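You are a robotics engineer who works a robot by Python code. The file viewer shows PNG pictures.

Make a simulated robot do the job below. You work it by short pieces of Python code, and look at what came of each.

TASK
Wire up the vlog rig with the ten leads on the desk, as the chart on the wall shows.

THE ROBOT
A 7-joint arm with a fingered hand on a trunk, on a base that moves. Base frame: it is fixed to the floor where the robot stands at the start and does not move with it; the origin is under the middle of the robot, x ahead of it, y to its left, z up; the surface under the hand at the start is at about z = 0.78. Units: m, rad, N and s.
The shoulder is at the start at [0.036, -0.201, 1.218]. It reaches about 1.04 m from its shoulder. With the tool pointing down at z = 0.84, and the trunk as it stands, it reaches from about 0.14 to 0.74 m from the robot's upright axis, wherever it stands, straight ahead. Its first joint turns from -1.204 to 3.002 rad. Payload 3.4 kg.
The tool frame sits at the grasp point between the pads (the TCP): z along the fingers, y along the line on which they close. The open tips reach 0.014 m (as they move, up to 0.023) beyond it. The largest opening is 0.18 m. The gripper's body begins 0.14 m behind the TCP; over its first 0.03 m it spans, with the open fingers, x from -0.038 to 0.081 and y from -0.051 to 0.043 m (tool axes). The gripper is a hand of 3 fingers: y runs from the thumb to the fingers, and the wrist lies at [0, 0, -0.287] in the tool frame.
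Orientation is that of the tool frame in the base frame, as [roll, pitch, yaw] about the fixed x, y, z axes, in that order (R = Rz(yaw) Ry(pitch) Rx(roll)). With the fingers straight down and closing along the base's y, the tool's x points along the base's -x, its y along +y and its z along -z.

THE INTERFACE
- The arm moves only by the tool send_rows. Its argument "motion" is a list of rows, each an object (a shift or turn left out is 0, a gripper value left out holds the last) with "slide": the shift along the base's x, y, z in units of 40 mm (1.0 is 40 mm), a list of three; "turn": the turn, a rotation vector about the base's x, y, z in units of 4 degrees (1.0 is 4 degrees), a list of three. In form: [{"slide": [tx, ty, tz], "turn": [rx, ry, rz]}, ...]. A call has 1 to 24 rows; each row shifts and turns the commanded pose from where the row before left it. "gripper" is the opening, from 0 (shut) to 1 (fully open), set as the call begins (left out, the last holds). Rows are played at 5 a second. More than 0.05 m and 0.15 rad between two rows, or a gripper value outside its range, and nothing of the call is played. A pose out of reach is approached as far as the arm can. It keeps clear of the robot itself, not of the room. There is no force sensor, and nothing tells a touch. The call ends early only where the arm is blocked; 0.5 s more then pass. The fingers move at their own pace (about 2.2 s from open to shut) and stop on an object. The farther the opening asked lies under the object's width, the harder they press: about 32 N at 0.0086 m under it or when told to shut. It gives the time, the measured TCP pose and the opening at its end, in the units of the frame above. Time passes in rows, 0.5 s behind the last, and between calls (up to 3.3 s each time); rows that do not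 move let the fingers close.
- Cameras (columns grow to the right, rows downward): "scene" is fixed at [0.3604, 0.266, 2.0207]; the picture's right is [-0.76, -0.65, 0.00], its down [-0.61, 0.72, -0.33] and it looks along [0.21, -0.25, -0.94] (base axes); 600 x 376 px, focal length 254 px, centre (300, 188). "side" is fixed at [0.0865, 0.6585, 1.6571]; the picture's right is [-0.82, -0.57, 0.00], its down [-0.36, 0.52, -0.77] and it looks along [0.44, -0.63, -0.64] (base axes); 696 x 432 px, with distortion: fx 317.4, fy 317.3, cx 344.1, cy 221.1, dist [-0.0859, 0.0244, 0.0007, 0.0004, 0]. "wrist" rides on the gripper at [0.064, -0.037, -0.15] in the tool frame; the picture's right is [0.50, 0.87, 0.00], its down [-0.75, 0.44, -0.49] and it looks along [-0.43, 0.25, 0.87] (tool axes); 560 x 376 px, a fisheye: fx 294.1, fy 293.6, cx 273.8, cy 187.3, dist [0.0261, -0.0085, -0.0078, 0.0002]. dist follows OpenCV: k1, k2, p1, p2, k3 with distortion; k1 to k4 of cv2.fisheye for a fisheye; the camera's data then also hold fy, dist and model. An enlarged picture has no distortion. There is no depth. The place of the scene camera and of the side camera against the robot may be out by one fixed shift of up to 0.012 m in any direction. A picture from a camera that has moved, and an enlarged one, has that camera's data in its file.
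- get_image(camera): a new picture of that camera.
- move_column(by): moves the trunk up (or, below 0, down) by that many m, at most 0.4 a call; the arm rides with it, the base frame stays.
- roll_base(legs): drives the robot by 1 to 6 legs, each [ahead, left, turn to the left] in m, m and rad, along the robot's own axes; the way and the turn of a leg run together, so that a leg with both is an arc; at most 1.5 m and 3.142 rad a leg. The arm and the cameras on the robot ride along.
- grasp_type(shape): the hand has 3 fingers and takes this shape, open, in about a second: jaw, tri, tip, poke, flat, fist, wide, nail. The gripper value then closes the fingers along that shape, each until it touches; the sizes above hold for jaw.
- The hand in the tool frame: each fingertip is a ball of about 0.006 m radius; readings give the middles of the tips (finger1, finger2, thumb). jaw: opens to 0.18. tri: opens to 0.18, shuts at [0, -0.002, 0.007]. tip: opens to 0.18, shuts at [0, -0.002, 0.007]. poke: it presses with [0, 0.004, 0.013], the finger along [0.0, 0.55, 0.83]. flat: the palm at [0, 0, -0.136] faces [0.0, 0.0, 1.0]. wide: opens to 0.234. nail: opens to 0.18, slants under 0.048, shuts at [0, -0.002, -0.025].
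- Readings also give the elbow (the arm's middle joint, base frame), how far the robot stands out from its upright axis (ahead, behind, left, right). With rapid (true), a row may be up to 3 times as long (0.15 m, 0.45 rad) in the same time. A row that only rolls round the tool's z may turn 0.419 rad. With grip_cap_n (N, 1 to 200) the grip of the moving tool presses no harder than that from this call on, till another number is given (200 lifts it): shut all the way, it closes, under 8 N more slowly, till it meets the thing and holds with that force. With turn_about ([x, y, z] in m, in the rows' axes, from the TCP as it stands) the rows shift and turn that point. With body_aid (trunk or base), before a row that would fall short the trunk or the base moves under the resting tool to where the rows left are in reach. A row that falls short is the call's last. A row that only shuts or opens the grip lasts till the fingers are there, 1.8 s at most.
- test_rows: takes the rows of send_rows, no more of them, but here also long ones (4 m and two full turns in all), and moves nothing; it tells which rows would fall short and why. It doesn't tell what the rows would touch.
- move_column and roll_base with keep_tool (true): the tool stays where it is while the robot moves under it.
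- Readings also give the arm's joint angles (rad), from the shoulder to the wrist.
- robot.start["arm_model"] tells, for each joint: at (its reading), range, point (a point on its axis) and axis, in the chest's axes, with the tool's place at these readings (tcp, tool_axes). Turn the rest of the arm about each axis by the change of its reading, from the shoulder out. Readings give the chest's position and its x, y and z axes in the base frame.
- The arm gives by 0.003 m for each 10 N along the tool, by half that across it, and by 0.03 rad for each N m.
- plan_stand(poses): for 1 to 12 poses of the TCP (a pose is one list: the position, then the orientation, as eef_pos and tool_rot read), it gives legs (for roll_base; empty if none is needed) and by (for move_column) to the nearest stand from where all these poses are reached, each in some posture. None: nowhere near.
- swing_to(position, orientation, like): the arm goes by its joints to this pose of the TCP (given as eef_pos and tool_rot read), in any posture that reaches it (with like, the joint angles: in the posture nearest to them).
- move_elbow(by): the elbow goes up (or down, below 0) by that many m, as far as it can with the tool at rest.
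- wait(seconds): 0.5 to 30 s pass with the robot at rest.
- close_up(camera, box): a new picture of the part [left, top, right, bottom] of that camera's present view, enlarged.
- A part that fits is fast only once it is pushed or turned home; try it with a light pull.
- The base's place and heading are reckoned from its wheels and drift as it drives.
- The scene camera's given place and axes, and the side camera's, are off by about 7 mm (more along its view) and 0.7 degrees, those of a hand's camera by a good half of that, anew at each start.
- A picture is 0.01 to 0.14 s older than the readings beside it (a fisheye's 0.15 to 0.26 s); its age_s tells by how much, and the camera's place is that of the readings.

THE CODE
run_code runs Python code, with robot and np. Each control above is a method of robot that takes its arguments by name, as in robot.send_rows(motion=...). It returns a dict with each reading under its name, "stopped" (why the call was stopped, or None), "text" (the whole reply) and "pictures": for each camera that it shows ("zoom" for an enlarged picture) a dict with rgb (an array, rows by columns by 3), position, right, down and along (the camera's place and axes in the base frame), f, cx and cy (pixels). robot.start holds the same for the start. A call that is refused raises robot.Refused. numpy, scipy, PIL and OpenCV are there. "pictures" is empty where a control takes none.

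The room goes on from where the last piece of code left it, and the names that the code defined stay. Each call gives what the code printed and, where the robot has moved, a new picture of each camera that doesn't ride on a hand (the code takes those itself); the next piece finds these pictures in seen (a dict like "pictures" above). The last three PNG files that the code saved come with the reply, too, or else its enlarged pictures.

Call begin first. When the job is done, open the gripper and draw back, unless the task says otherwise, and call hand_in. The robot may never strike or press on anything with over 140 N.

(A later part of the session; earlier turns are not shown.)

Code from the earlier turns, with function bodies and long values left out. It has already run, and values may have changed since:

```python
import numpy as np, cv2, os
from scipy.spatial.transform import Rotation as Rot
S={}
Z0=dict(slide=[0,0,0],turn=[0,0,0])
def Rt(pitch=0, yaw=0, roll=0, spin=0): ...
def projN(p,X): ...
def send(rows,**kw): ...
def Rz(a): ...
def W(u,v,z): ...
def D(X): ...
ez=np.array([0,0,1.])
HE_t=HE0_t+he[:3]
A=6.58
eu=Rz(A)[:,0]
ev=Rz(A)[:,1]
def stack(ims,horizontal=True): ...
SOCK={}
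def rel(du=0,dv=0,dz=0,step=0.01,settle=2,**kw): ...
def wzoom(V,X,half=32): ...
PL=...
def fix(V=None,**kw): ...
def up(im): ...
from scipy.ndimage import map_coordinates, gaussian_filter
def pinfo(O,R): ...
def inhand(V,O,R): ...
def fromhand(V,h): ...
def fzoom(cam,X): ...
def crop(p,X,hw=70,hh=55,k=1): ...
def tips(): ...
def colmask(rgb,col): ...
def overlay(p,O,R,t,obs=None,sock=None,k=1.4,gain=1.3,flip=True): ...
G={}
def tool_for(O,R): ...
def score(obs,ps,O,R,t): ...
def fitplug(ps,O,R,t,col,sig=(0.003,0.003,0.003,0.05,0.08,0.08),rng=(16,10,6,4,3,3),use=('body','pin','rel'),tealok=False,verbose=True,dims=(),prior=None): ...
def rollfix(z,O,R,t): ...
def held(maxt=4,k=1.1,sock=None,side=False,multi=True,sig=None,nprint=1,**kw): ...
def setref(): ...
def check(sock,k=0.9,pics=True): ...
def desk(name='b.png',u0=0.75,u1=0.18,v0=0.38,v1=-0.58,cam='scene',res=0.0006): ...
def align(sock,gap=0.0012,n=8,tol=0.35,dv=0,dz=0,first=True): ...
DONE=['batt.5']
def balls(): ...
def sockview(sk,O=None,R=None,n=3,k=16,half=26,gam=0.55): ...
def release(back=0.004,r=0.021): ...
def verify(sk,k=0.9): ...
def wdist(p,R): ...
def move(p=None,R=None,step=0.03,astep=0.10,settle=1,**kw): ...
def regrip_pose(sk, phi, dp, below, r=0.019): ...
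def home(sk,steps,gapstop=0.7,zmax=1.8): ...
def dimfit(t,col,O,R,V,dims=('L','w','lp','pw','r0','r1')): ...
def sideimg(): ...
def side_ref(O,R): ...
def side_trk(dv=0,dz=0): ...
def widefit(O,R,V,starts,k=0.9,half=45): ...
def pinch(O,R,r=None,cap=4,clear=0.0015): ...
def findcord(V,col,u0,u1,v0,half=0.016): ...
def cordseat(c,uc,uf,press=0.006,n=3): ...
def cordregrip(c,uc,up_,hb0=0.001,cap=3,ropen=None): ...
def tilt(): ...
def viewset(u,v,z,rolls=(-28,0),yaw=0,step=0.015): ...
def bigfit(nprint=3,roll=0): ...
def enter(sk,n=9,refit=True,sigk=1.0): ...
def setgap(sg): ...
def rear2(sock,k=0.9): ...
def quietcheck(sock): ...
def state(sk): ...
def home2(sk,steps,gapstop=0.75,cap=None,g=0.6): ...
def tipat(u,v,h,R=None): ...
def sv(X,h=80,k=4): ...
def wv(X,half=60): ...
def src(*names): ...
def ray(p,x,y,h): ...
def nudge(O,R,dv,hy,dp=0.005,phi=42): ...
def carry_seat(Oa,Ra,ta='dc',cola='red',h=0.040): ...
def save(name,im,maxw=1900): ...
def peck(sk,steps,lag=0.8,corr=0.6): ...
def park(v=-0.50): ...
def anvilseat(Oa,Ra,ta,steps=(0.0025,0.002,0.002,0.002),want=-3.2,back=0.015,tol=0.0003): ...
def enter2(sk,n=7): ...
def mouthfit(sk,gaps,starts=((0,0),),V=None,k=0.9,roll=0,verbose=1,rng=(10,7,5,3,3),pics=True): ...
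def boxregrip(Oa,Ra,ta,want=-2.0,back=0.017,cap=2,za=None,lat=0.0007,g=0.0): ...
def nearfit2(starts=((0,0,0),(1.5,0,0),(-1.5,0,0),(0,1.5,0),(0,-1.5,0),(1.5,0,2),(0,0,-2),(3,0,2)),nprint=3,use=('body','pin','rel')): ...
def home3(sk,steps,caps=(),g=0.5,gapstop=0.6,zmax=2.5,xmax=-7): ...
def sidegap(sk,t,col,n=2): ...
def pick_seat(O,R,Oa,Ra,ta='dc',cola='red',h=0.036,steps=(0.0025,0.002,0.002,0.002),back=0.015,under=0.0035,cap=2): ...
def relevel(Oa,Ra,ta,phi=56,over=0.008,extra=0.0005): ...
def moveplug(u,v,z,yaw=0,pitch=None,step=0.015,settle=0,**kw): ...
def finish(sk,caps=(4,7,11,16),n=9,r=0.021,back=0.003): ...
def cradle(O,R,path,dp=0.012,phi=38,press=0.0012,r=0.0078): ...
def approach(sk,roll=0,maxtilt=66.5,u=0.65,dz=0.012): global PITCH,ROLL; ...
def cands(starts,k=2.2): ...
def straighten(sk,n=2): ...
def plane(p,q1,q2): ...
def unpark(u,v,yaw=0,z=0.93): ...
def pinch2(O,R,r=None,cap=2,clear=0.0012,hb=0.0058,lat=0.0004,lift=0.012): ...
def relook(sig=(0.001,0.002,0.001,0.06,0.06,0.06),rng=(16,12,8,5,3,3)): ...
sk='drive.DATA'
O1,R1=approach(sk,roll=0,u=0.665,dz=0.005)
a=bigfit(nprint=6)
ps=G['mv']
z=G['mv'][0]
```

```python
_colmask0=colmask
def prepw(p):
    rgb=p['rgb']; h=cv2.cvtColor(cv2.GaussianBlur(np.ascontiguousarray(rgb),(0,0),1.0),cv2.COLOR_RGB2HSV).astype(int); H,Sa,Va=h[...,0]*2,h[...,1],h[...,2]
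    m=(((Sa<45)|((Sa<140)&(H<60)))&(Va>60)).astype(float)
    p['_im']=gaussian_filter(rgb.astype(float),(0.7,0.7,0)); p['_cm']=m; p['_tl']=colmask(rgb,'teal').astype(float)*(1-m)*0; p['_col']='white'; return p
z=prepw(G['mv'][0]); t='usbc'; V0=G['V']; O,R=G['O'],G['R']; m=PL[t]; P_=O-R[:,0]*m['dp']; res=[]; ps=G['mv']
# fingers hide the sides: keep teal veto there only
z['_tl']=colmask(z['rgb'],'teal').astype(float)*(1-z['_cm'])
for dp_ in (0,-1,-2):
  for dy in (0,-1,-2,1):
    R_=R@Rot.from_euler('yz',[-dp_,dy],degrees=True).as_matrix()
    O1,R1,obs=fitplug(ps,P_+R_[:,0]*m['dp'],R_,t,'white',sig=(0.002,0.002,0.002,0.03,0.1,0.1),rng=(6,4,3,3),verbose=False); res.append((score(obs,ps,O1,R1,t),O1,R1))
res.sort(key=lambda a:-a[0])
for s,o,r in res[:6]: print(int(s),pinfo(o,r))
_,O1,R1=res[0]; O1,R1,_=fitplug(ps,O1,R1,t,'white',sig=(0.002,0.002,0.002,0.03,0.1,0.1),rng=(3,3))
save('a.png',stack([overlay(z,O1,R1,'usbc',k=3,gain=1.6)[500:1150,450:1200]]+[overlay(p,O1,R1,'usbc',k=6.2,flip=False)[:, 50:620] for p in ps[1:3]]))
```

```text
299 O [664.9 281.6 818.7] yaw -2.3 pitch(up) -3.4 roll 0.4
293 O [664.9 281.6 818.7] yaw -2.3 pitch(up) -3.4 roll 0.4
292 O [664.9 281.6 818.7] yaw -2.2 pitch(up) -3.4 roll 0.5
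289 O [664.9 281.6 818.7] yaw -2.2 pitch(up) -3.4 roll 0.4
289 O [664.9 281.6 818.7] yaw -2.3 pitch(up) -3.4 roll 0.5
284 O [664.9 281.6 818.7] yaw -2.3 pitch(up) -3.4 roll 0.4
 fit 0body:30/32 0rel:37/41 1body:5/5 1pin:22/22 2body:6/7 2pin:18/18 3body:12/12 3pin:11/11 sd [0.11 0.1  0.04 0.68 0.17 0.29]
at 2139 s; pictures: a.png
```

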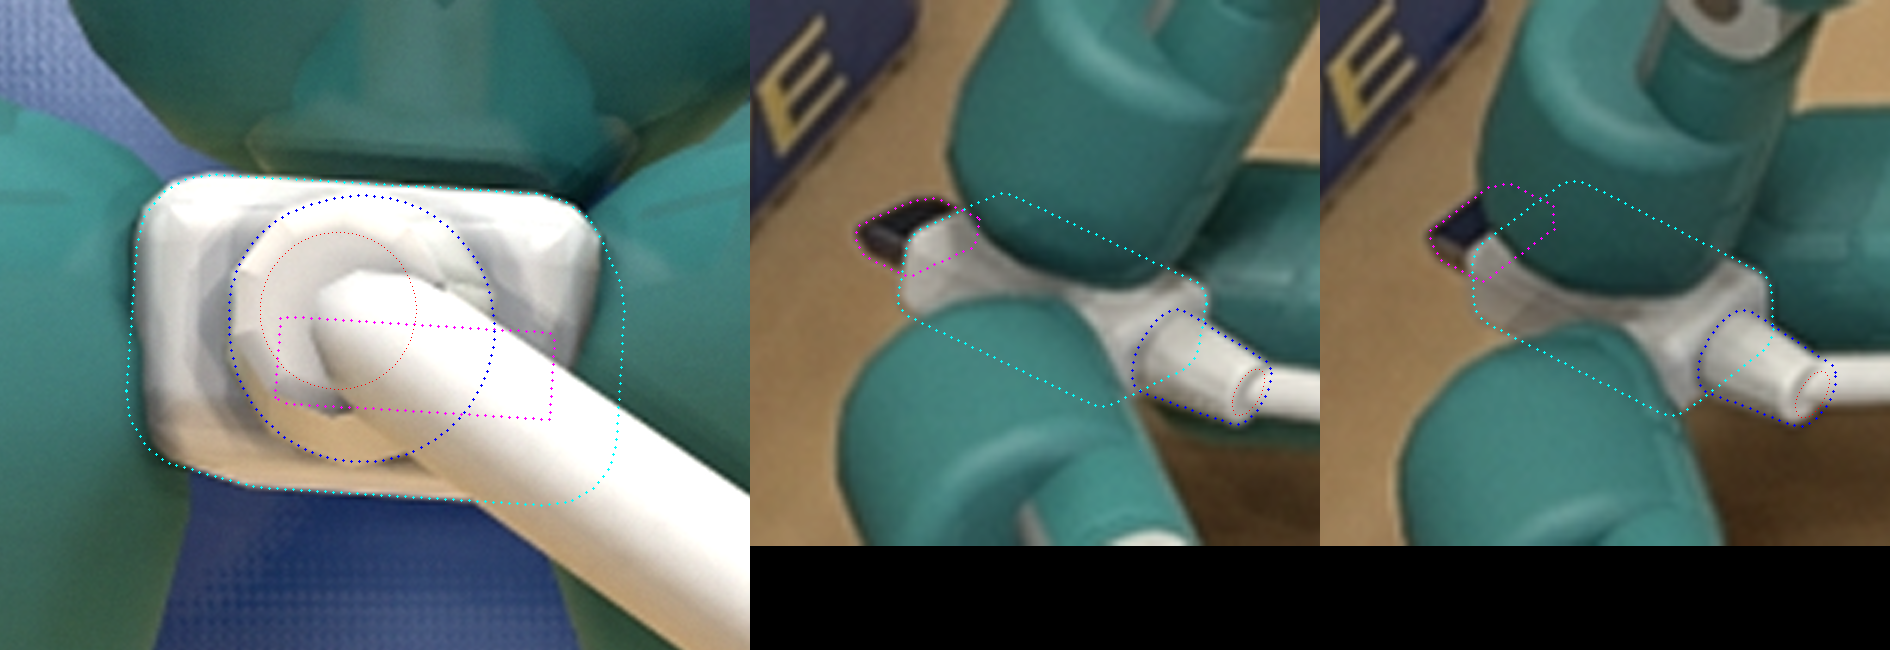

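```python
G['H']=inhand(V0,O1,R1); G['O'],G['R']=O1,R1; setref(); print(tilt())
def prepw2(p):
    prepw(p); p['_tl']=colmask(p['rgb'],'teal').astype(float)*(1-p['_cm']); return p
_wzoom0=wzoom
def wzoom(*a,**k):
    p=_wzoom0(*a,**k)
    return prepw2(p) if G.get('beige') else p
G['beige']=True
PITCH=-1.5; ROLL=0
p_,R_=tool_for(W(0.704,0.2816,0.816),Rz(A)@Rot.from_euler('y',1.5,degrees=True).as_matrix()); print('cam',(D(p_+R_@HE_t)*1000).round(1))
moveplug(0.675,0.2816,0.819,0,step=0.005,settle=3); check(sk,pics=False)
align(sk,gap=0.002,n=4,tol=0.3); check(sk); prepw2(G['z']); O1,R1=nearfit2(nprint=4); save('a.png',G['im'])
save('b.png',overlay(G['z'],O1,R1,'usbc',k=3,gain=1.6)[400:1250,400:1300])
```

```text
68.59376070186092
cam [510.5 270.1 813.6]
2140.0 tip [-22.92  -0.68   2.83] gap 29.6 ypr -0.1 -1.6 0.2 rear shift left 0.06 up -0.02 (0.98) [12.3  3.8  9.9] n 42
2141.5 tip [-11.61   1.08  -0.54] gap 18.3 ypr 0.2 -1.5 0.2 rear shift left 0.02 up -0.02 (0.98) [12.3  3.8 11.2] n 32
2143.0 tip [-5.32 -0.36 -0.5 ] gap 12.0 ypr -0.3 -1.2 -0.2 rear shift left 0.03 up -0.03 (0.97) [12.3  3.8 11.2] n 32
2143.9 tip [-2.56 -0.47  0.66] gap 9.2 ypr -0.3 -1.2 -0.2 rear shift left 0.01 up -0.05 (0.98) [12.3  3.8 11.2] n 32
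2144.8 tip [-1.83 -0.39  0.98] gap 8.5 ypr -0.3 -1.2 -0.2 rear shift left 0.00 up -0.05 (0.92) [12.3  3.8 10.1] n 31
2145.5 tip [-1.78 -0.29 -0.11] gap 8.4 ypr -0.3 -1.2 -0.2 rear shift left 0.06 up -0.03 (0.97) [12.3  3.8 10.1] n 31
2145.5 tip [-1.78 -0.29 -0.11] gap 8.4 ypr -0.3 -1.2 -0.2 rear shift left 0.06 up -0.02 (0.97) [12.3  3.8 10.1] n 32
sc 118 O [695.4 281.6 815.8] yaw 0.5 pitch(up) -1.4 roll 0.3 tip [-2.11  0.15 -0.24]
sc 116 O [695.4 281.8 815.8] yaw 0.9 pitch(up) -1.4 roll 0.5 tip [-2.07  0.3  -0.23]
sc 108 O [695.4 281.8 815.8] yaw 0.9 pitch(up) -1.4 roll 0.6 tip [-2.12  0.34 -0.24]
sc 107 O [695.4 281.8 815.8] yaw 0.9 pitch(up) -1.4 roll 0.5 tip [-2.1   0.33 -0.23]
at 2146 s; pictures: scene, side, a.png, b.png
```

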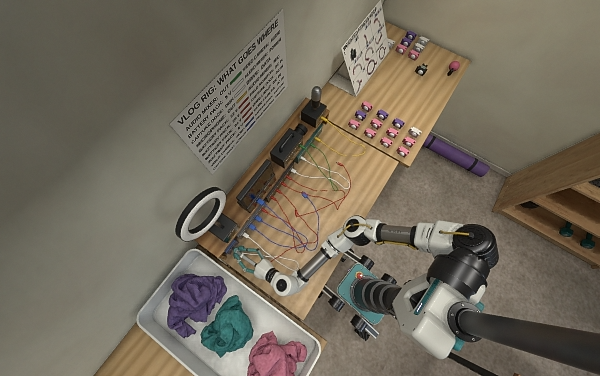

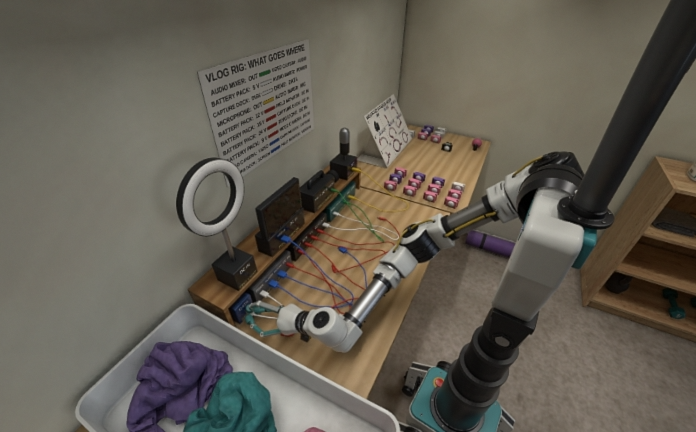

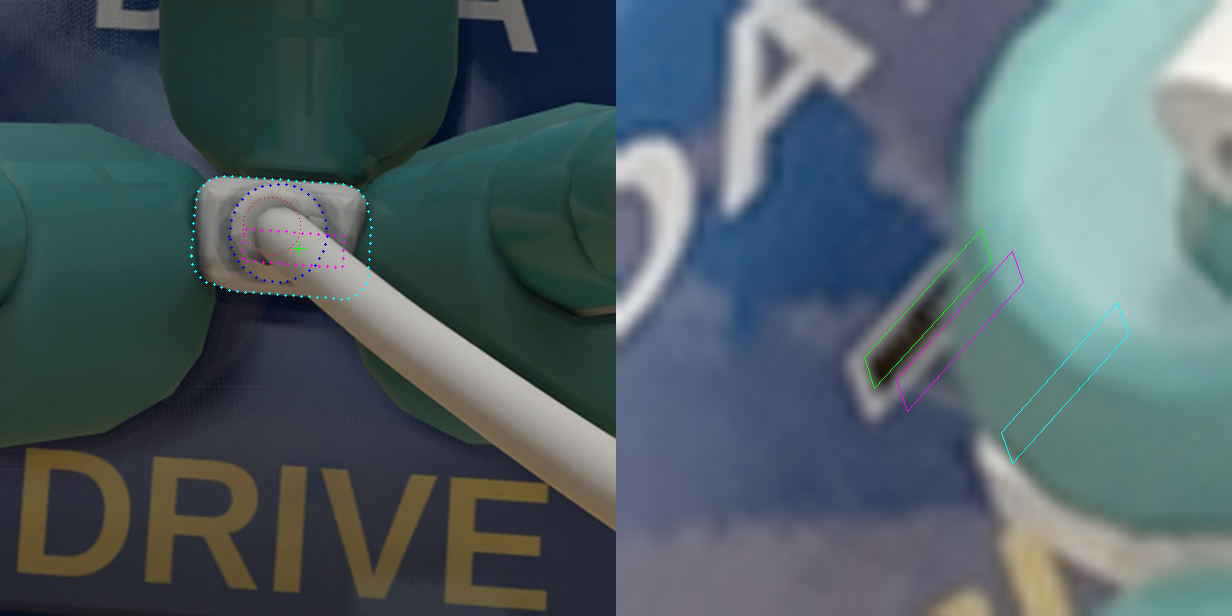

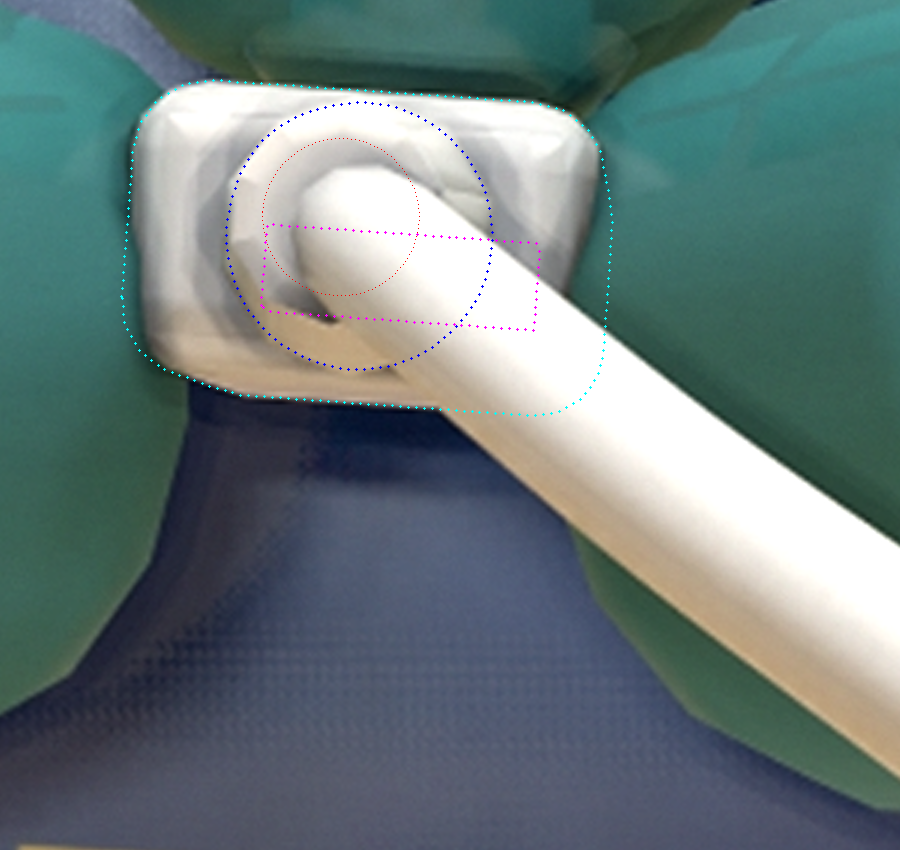

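```python
Oo,Ro=fromhand(G['V'],G['H']); Om=(Oo+O1)/2; Rm_=Ro@Rot.from_rotvec(Rot.from_matrix(Ro.T@R1).as_rotvec()/2).as_matrix()
G['H']=inhand(G['V'],Om,Rm_); setref(); check(sk,pics=False)
a=enter2(sk); b=mouthfit(sk,(3,4,5,6,7),starts=((-1.5,0),)); save('a.png',a); save('b.png',b)
```

```text
2145.5 tip [-1.94 -0.07 -0.17] gap 8.6 ypr 0.1 -1.3 0.1 rear shift left -0.00 up 0.00 (1.00) [12.3  3.8 10.1] n 32
   SIDE gap 8.6 (moved 0.0, z 0.0) ncc 1.00
2146.4 tip [-1.85  0.24 -0.41] gap 8.5 ypr 0.1 -1.3 0.1 rear shift left 0.09 up -0.01 (0.99) [12.3  3.8 10.1] n 31
   SIDE gap 8.2 (moved 0.4, z -0.5) ncc 0.99
2147.3 tip [-0.96  0.11 -0.4 ] gap 7.6 ypr 0.1 -1.3 0.1 rear shift left -0.02 up -0.17 (0.95) [12.3  3.8 10.1] n 31
   SIDE gap 7.9 (moved 0.7, z 0.1) ncc 0.99
2148.2 tip [ 0.02  0.04 -0.33] gap 6.6 ypr 0.1 -1.3 0.1 rear shift left 0.02 up -0.19 (0.95) [12.3  3.8 10.1] n 33
   SIDE gap 7.0 (moved 1.6, z -0.1) ncc 0.99
2149.4 tip [1.03 0.03 0.02] gap 5.6 ypr 0.1 -1.3 0.1 rear shift left -0.33 up -0.57 (0.91) [12.3  2.8 10.1] n 32
   SIDE gap 6.6 (moved 2.0, z 0.2) ncc 0.99
  blocked
balls in plug frame [[-17.6, 10.9, -0.8], [-16.3, -0.5, 7.1], [-17.7, -9.2, -0.6]]
2149.4 MOUTH sc 88 gap 6.2 ] yaw 0.8 pitch(up) -0.0 roll -0.1 rear [-0.31  0.11] pads x -17.0 z -0.3 -0.2 top x -15.5
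at 2149 s; pictures: scene, side, a.png, b.png
```

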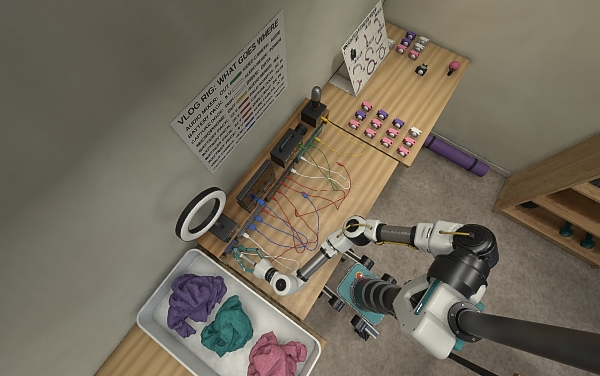

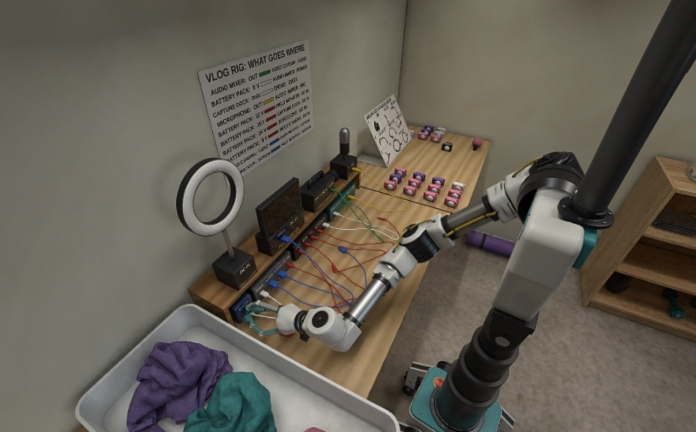

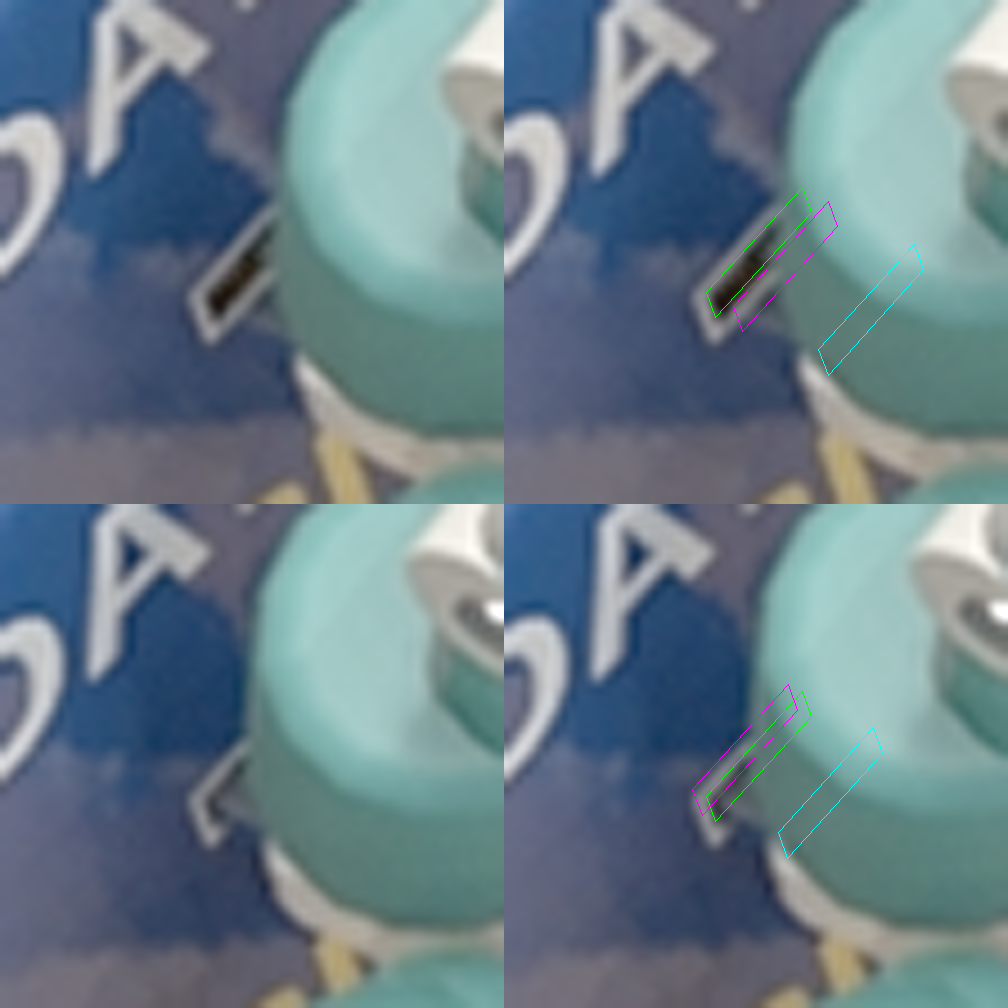

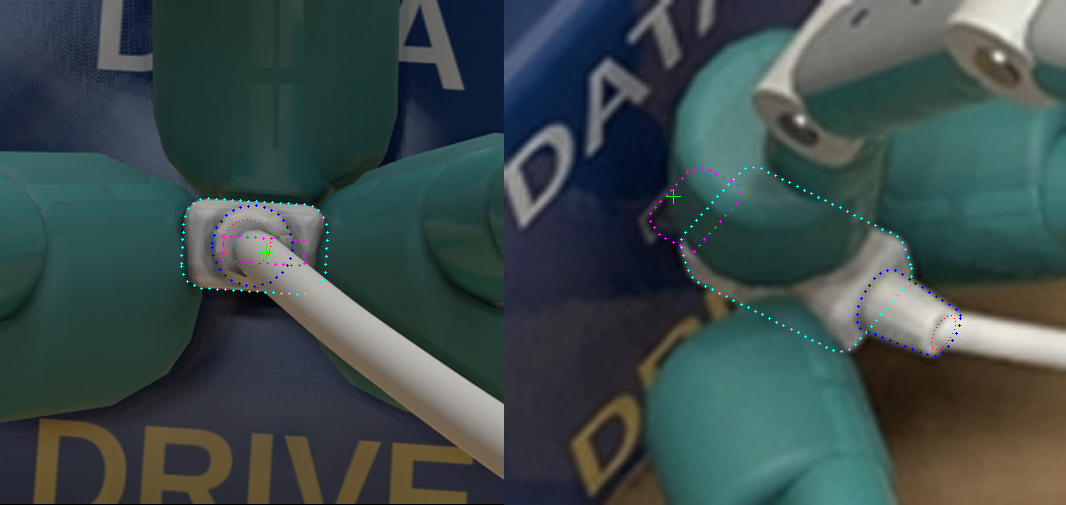

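```python
PITCH=0
im=home3(sk,[0.001,0.001,0.0012]); save('a.png',im); save('b.png',sockview(sk,G['O'],G['R'],half=28,k=9)); print(tips())
```

```text
2150.3 MOUTH sc 91 gap 5.7 ] yaw -0.5 pitch(up) -0.4 roll 0.2 rear [0.22 0.2 ] pads x -17.2 z -0.3 -0.1 top x -15.7
2151.2 MOUTH sc 71 gap 5.0 ] yaw -0.1 pitch(up) 0.1 roll -0.2 rear [ 0.04 -0.05] pads x -17.1 z 0.3 0.3 top x -15.6
2152.1 MOUTH sc 56 gap 4.8 ] yaw -1.3 pitch(up) 0.2 roll -0.1 rear [ 0.54 -0.11] pads x -16.8 z 0.2 0.3 top x -15.2
[12.3  2.8 10.1]
at 2152 s; pictures: scene, side, a.png, b.png
```

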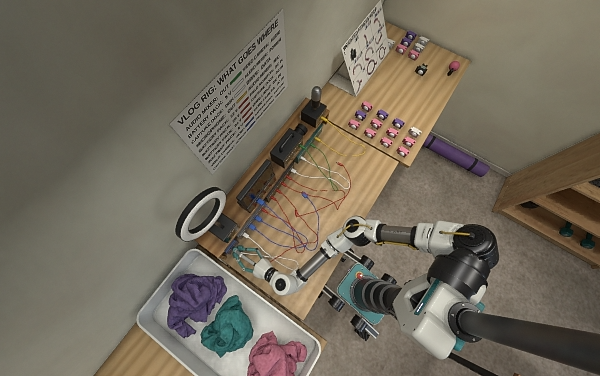

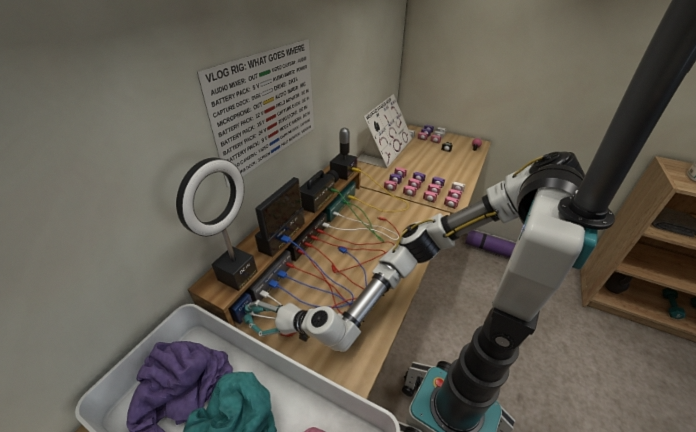

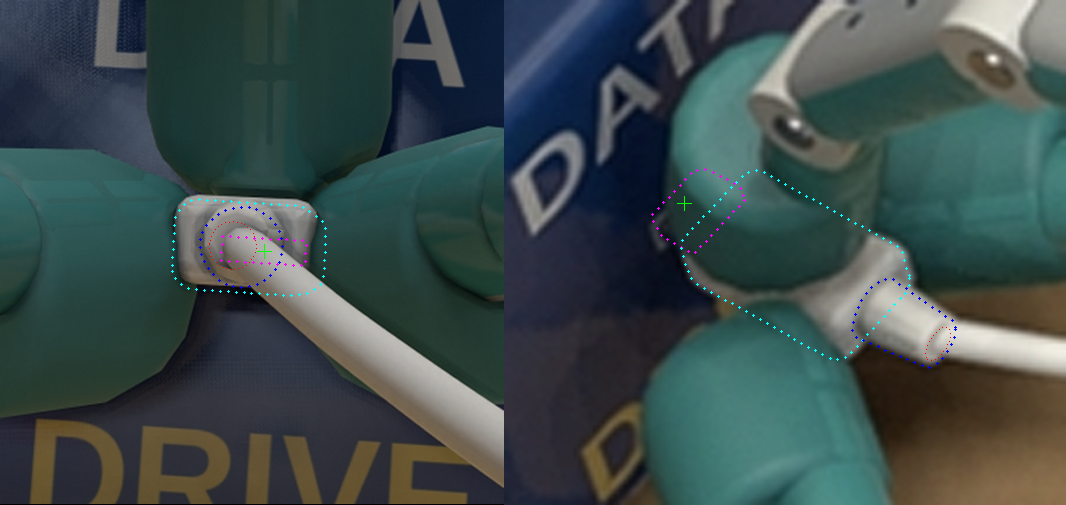

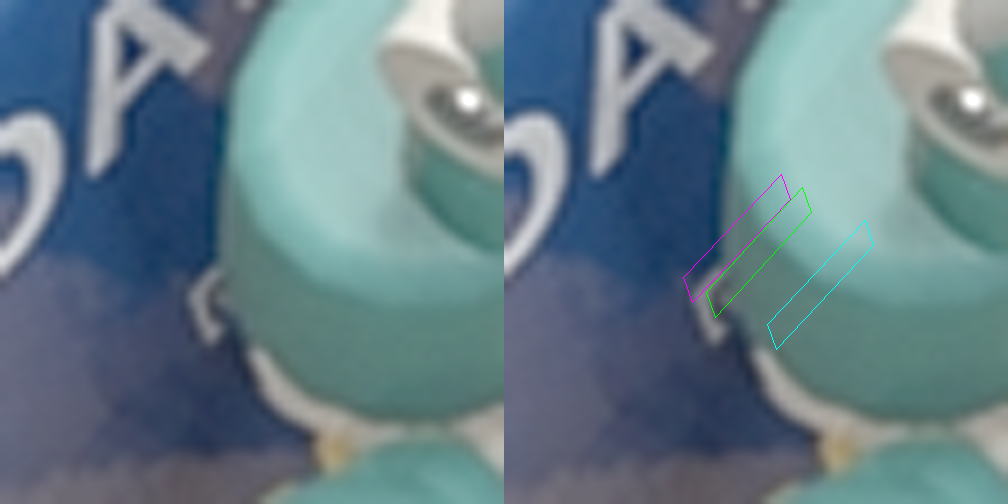

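```python
def prepw2(p):
    prepw(p); p['_tl']=colmask(p['rgb'],'teal').astype(float)*(1-p['_cm']); p['_tl'][:,235:330]=0; return p
ST=((0,0),(-1.5,0),(1.5,0),(-3,0))
def home4(sk,steps,caps=(),g=0.5,gapstop=0.5,zmax=2.6,xmax=-7,bias=0.0):
    im=None
    for c in caps:
        send([Z0]*3,gripper=0.0,grip_cap_n=c); gp=G['gap']; im=mouthfit(sk,(gp,),starts=ST); e=np.clip(G['re']/1000,-0.001,0.001)
        if abs(e[2]-bias)>0.0003: rel(dz=-0.8*(e[2]-bias),step=0.001,settle=2); im=mouthfit(sk,(G['gap'],),starts=ST)
    for du in steps:
        e=np.clip(G['re']/1000,-0.001,0.001); rel(du=du,dv=-g*e[1],dz=-g*(e[2]-bias),step=0.001,settle=2); gp=G['gap']
        im=mouthfit(sk,[max(0,x) for x in (gp-3.5,gp-1.8,gp-0.4)],starts=ST[:3]); b=G['b']
        if G['gap']<gapstop or np.abs(G['re'][1:]).max()>2.2 or b[[0,2],2].mean()>zmax or b[1,0]>xmax: break
    return im
im=mouthfit(sk,(4.8,),starts=ST); im2=home4(sk,[0.001,0.001],caps=(9,12)); save('a.png',im); save('b.png',im2); print(tips())
```

```text
2152.1 MOUTH sc 90 gap 5.4  yaw -4.1 pitch(up) -0.4 roll -0.0 rear [1.69 0.41] pads x -16.3 z -0.2 -0.1 top x -14.7
2152.8 MOUTH sc 82 gap 4.8 ] yaw -1.2 pitch(up) -0.1 roll 0.4 rear [0.53 0.31] pads x -17.3 z 0.2 -0.3 top x -15.1
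2153.5 MOUTH sc 82 gap 4.7 ] yaw -2.5 pitch(up) -0.4 roll 0.9 rear [1.04 0.4 ] pads x -17.4 z 0.1 -0.2 top x -15.2
2154.2 MOUTH sc 78 gap 4.9 ] yaw -1.3 pitch(up) -0.4 roll 0.8 rear [0.56 0.2 ] pads x -17.0 z 0.4 0.1 top x -16.5
2155.1 MOUTH sc 101 gap 4.8 ] yaw -4.8 pitch(up) -0.3 roll 0.6 rear [1.99 0.11] pads x -17.0 z 0.5 0.1 top x -16.4
2156.2 MOUTH sc 88 gap 4.6  ] yaw -1.9 pitch(up) 0.6 roll 0.2 rear [ 0.81 -0.12] pads x -16.4 z 0.8 0.2 top x -14.9
[12.3  2.4 10.1]
at 2156 s; pictures: scene, side, a.png, b.png
```

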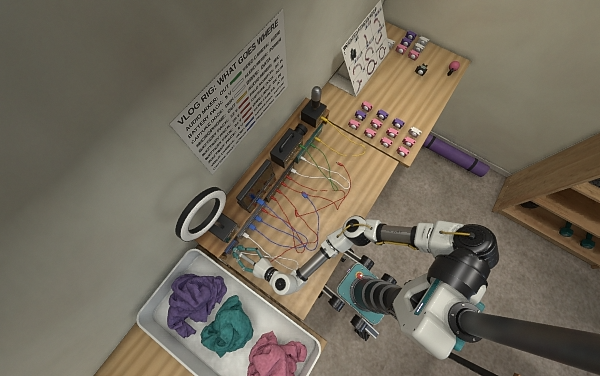

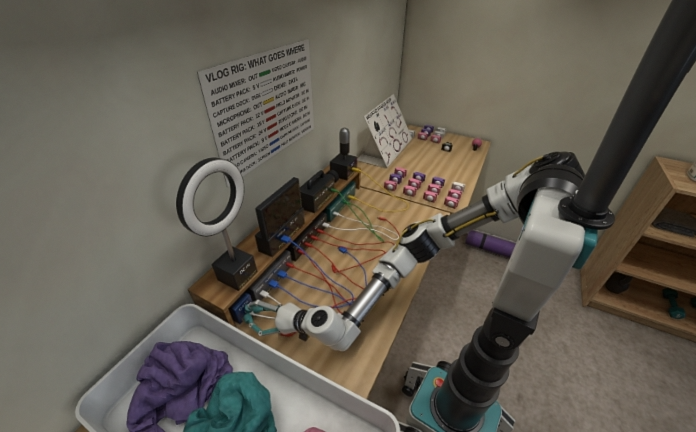

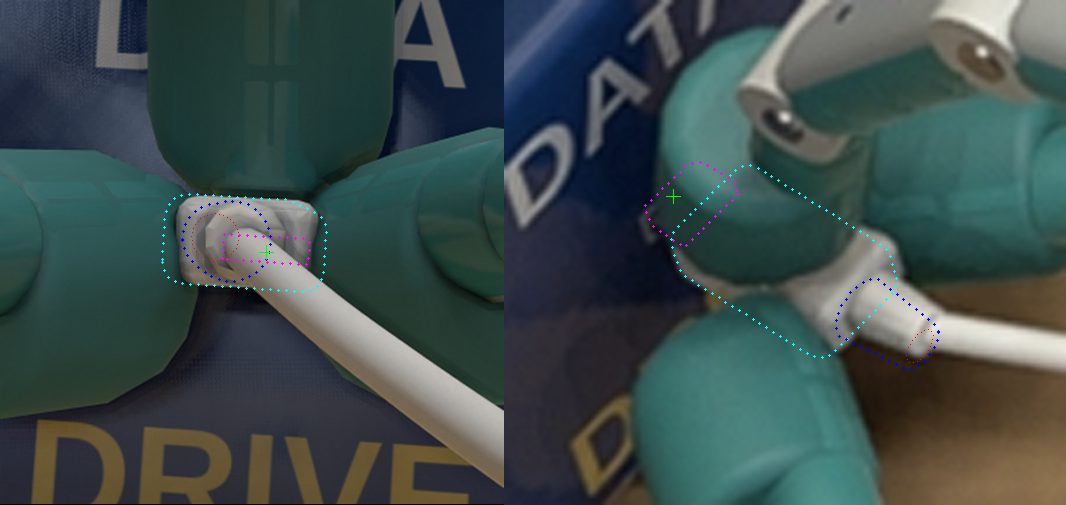

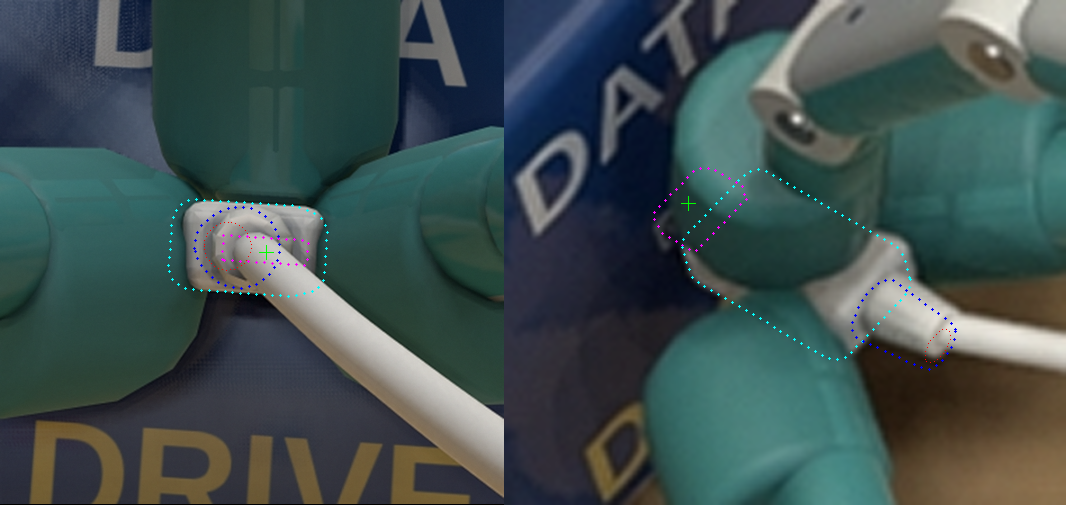

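```python
def rearbox(z,gap):
    t=G['t']; m=PL[t]; uR=SOCK[sk][0]-gap/1000-m['L']+0.002; res=0.00005; n=400
    o=W(uR,SOCK[sk][1]+n/2*res,SOCK[sk][2]+n/2*res)
    ii,jj=np.meshgrid(np.arange(n),np.arange(n),indexing='ij'); P_=o-jj[...,None]*ev*res-ii[...,None]*ez*res; q=projN(z,P_.reshape(-1,3))
    im=np.stack([map_coordinates(z['rgb'][...,c].astype(float),[q[:,1],q[:,0]],order=1).reshape(n,n) for c in range(3)],-1)
    mk=(im[...,0]>62)&(im[...,0]>0.8*im[...,1])&(im[...,0]>0.85*im[...,2]); mk=cv2.morphologyEx(mk.astype(np.uint8),cv2.MORPH_OPEN,np.ones((9,9)))
    nl,lab=cv2.connectedComponents(mk); L=lab[n//2-30:n//2+30,n//2-60:n//2+60]; k=np.bincount(L[L>0]).argmax(); mk=lab==k
    top=np.median([np.argmax(mk[:,j]) for j in range(n//2-50,n//2+50)]); r0=int(top+30); rows=range(r0,r0+14)
    le=np.median([np.argmax(mk[i]) for i in rows]); ri=np.median([n-1-np.argmax(mk[i,::-1]) for i in rows])
    return (n/2-(le+ri)/2)*res*1000,(n/2-top)*res*1000-m['h']*500,(ri-le)*res*1000,np.clip(im*1.5,0,255).astype(np.uint8)
def mouthfit2(sk,gaps,k=0.9):
    t=G['t']; m=PL[t]; V=fix(maxt=4); G['V']=V; M=W(*SOCK[sk]); g0=np.mean(gaps); O=M-eu*g0/1000
    z=wzoom(V,O-eu*0.02,36); zs=crop(fzoom('side',O),O-eu*0.012,60,54); G['z'],G['zs']=z,zs
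    dv,dz,w,imr=rearbox(z,g0); res=[]
    for g in gaps:
        Lr=g+m['L']*1000-2; R_=Rz(A-np.degrees(dv/Lr))@Rot.from_euler('y',dz/Lr).as_matrix()
        try:
            O1,R1,obs=fitplug([zs],M-R_[:,0]*g/1000,R_,t,'white',sig=(0.002,0.00004,0.00004,0.002,0.002,0.002),rng=(8,6,4,3),use=('body',),verbose=False,tealok=False); res.append((score(obs,[zs],O1,R1,t),O1,R1))
        except Exception: pass
    res.sort(key=lambda a:-a[0]); sc,O,R=res[0]; G['O'],G['R']=O,R; G['gap']=(SOCK[sk][0]-D(O)[0])*1000; G['H']=inhand(V,O,R); G['re']=np.array([0,dv,dz])
    b=((np.array(S['fingertips'])-G['H'][0])@G['H'][1]*1000); G['b']=b
    print('%.1f M2 sc %d gap %.1f'%(S['t'],sc,G['gap']),[round(float((SOCK[sk][0]-D(o)[0])*1000),1) for _,o,_ in res[1:]],'rear %.2f %.2f w %.1f'%(dv,dz,w),'pads x %.1f z %.1f %.1f top x %.1f'%(b[[0,2],0].mean(),b[0,2],b[2,2],b[1,0]),'hand u %.1f'%(D(V['tp'])[0]*1000))
    return stack([overlay(z,O,R,t,k=k,sock=sk,gain=1.3),overlay(zs,O,R,t,k=5.2*k,sock=sk,flip=False)])
save('a.png',mouthfit2(sk,(3.5,4.5,5.5),k=1.3))
```

```text
2156.2 M2 sc 54 gap 4.3 [4.4, 4.3] rear -0.14 -0.10 w 12.5 pads x -16.6 z 0.9 0.2 top x -15.2 hand u 678.7
at 2156 s; pictures: a.png
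```

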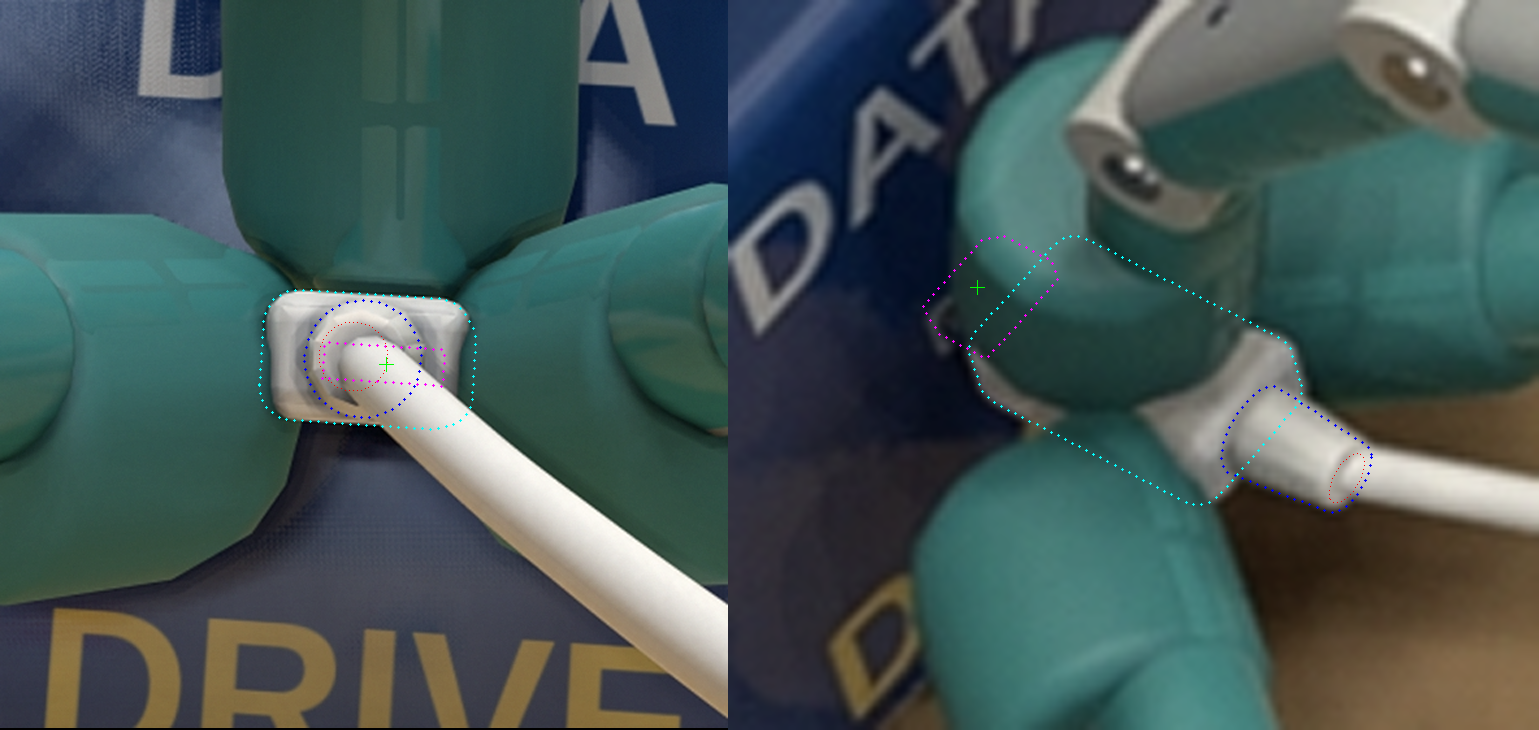

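```python
def home5(sk,steps,caps=(),g=0.6,gapstop=0.5,zmax=2.6,xmax=-8,bias=0.0):
    im=None
    for c in caps:
        send([Z0]*3,gripper=0.0,grip_cap_n=c); im=mouthfit2(sk,(G['gap'],)); e=np.clip(G['re']/1000,-0.001,0.001)
        if abs(e[2]-bias)>0.0003: rel(dz=-0.8*(e[2]-bias),step=0.001,settle=2); im=mouthfit2(sk,(G['gap'],))
        if G['b'][[0,2],2].mean()>zmax: return im
    for du in steps:
        e=np.clip(G['re']/1000,-0.001,0.001); rel(du=du,dv=-g*e[1],dz=-g*(e[2]-bias),step=0.001,settle=2); gp=G['gap']
        im=mouthfit2(sk,[max(0,x) for x in (gp-3.5,gp-1.8,gp-0.3)]); b=G['b']
        if G['gap']<gapstop or np.abs(G['re'][1:]).max()>2.0 or b[[0,2],2].mean()>zmax or b[1,0]>xmax: break
    return im
im=home5(sk,[0.0012]*5,caps=(15,18)); save('a.png',im); print(tips())
```

```text
2157.0 M2 sc 49 gap 4.4 [] rear 0.29 0.00 w 12.2 pads x -17.1 z 0.8 1.2 top x -15.0 hand u 678.8
2157.7 M2 sc 43 gap 4.4 [] rear 0.55 0.15 w 12.1 pads x -17.0 z 0.9 1.3 top x -14.9 hand u 679.0
2159.2 M2 sc 45 gap 4.1 [4.0, 4.1] rear 0.56 0.75 w 12.2 pads x -16.8 z 1.1 1.4 top x -14.9 hand u 679.4
2160.7 M2 sc 48 gap 4.1 [4.0, 3.9] rear 0.53 0.40 w 12.2 pads x -16.6 z 1.1 1.4 top x -14.6 hand u 679.7
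2162.2 M2 sc 46 gap 3.4 [3.4, 3.4] rear 0.43 0.35 w 12.2 pads x -16.4 z 1.1 1.4 top x -14.4 hand u 680.5
2163.7 M2 sc 38 gap 1.0 [1.0, 1.0] rear -0.09 0.35 w 12.0 pads x -16.6 z 0.9 1.3 top x -14.7 hand u 682.6
2165.2 M2 sc 25 gap 0.4 [0.4, 0.4] rear 0.04 0.70 w 12.0 pads x -16.8 z 0.8 1.2 top x -14.8 hand u 683.1
[12.3  2.3  9.7]
at 2165 s; pictures: scene, side, a.png
```

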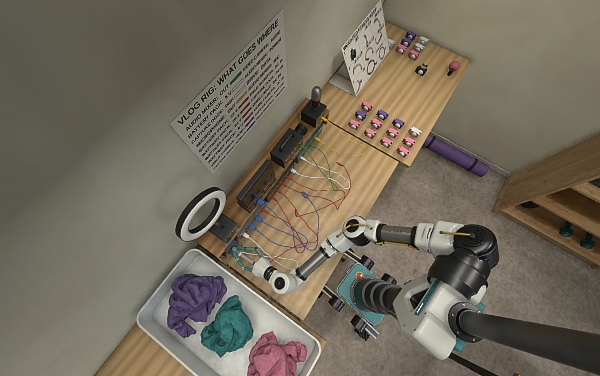

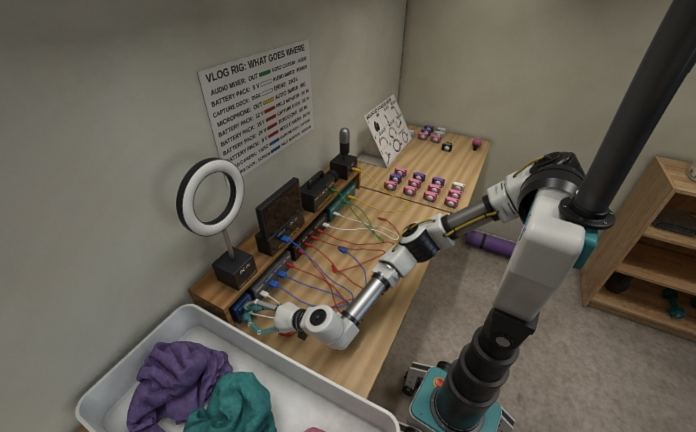

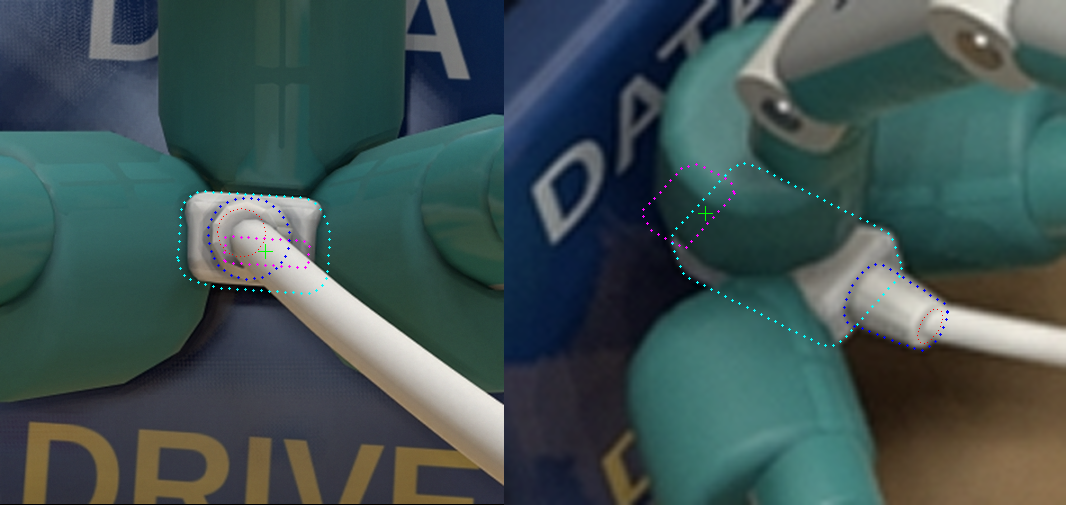

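```python
for i in range(2): im=home5(sk,[0.001],gapstop=-1)
G['beige']=False
release(back=0.005,r=0.0172); im2=verify(sk); save('a.png',stack([im,im2]))
rel(du=-0.02,dz=0.03,settle=0); move(W(0.58,0.17,0.95),Rt(55,A,0,30),settle=3)
r=sidegap(sk,'usbc','white'); r2=sidegap('mixer.POWER','usbc','white'); save('b.png',stack([r,r2]))
```

```text
2166.7 M2 sc 16 gap 0.4 [0.4, 0.4] rear -0.12 0.35 w 12.2 pads x -16.4 z 0.8 1.1 top x -14.9 hand u 683.5
2168.2 M2 sc 18 gap 0.2 [0.2, 0.2] rear -0.06 0.30 w 12.2 pads x -16.1 z 1.0 1.3 top x -14.6 hand u 684.0
VERIFY sc 298 O [703.8 281.3 816.1] yaw 0.2 pitch(up) 1.4 roll 0.4 gap 0.3 [(295, np.float64(0.3)), (294, np.float64(0.4))]
drive.DATA [(252, 0.5), (224, 0.5), (220, 0.49), (216, 0.46)]
mixer.POWER [(102, 0.31), (102, 0.34), (94, 0.34), (85, 0.45)]
at 2178 s; pictures: scene, side, a.png, b.png
```

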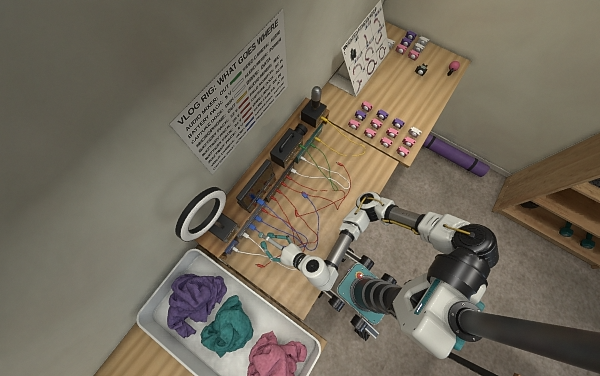

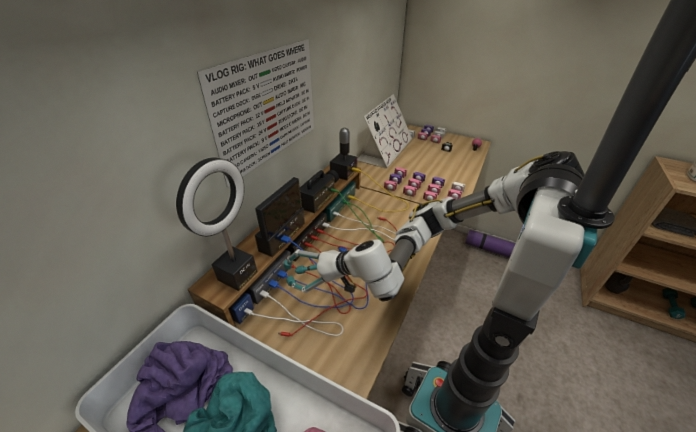

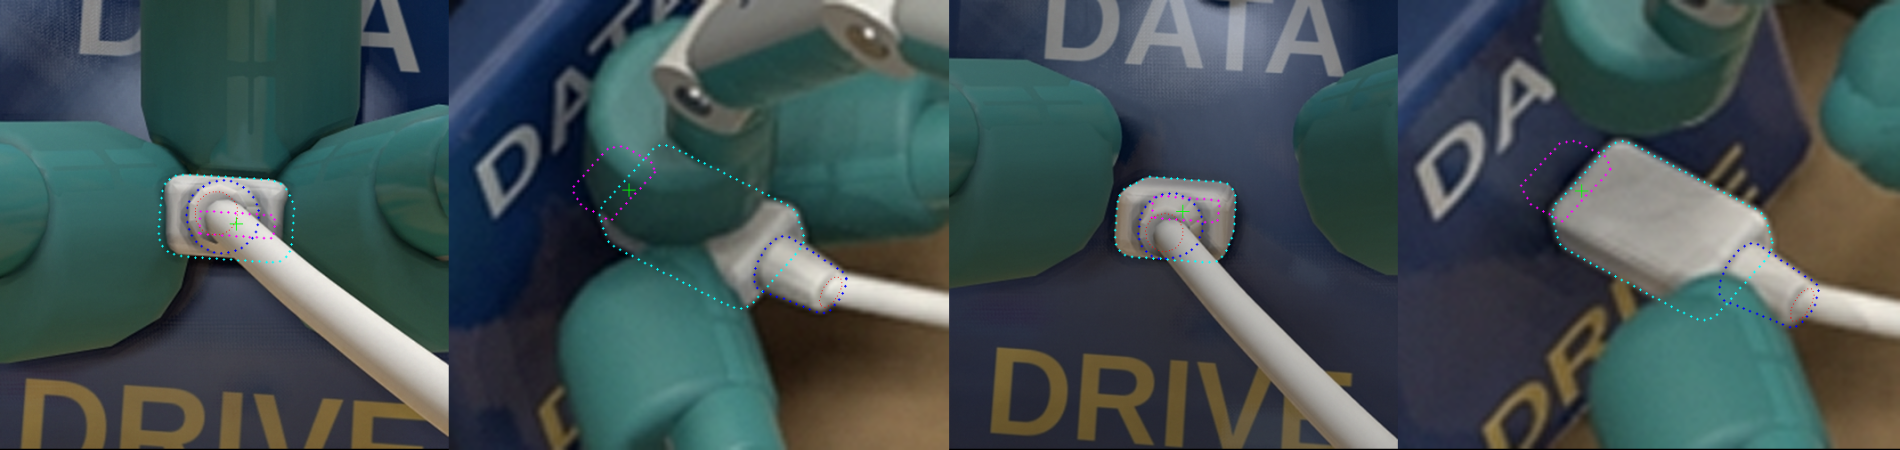

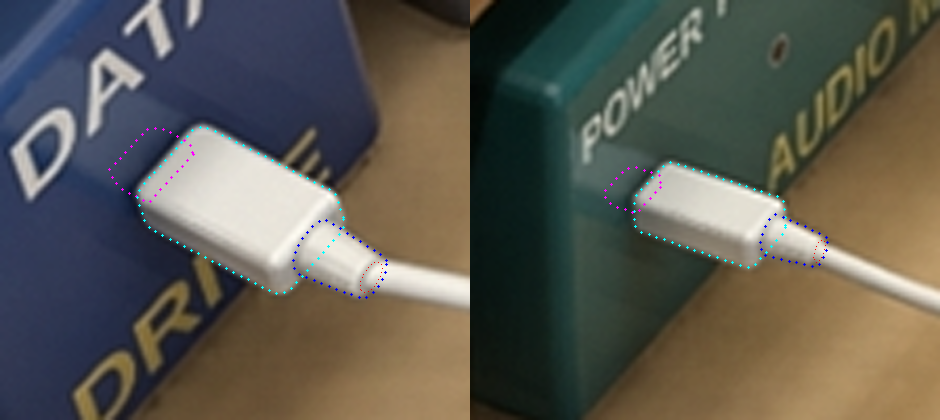

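```python
DONE.append(sk); PITCH=0; ROLL=0
move(W(0.58,0.17,0.99),Rt(55,A,0,30),settle=0); move(W(0.58,-0.48,0.99),Rt(55,A,0,30)); desk('b.png',v1=-0.45,res=0.0005)
z=robot.close_up(camera='side',box=[220,180,420,380]); save('c.png',z['pictures']['zoom']['rgb']); print(np.round(S['joint angles'],2),D(np.array(S['elbow'])))
```

```text
[ 0.62  1.57 -1.02  1.99  0.55 -0.37 -0.05] [-0.0119 -0.5204  1.2522]
at 2184 s; pictures: scene, side, b.png, c.png
```

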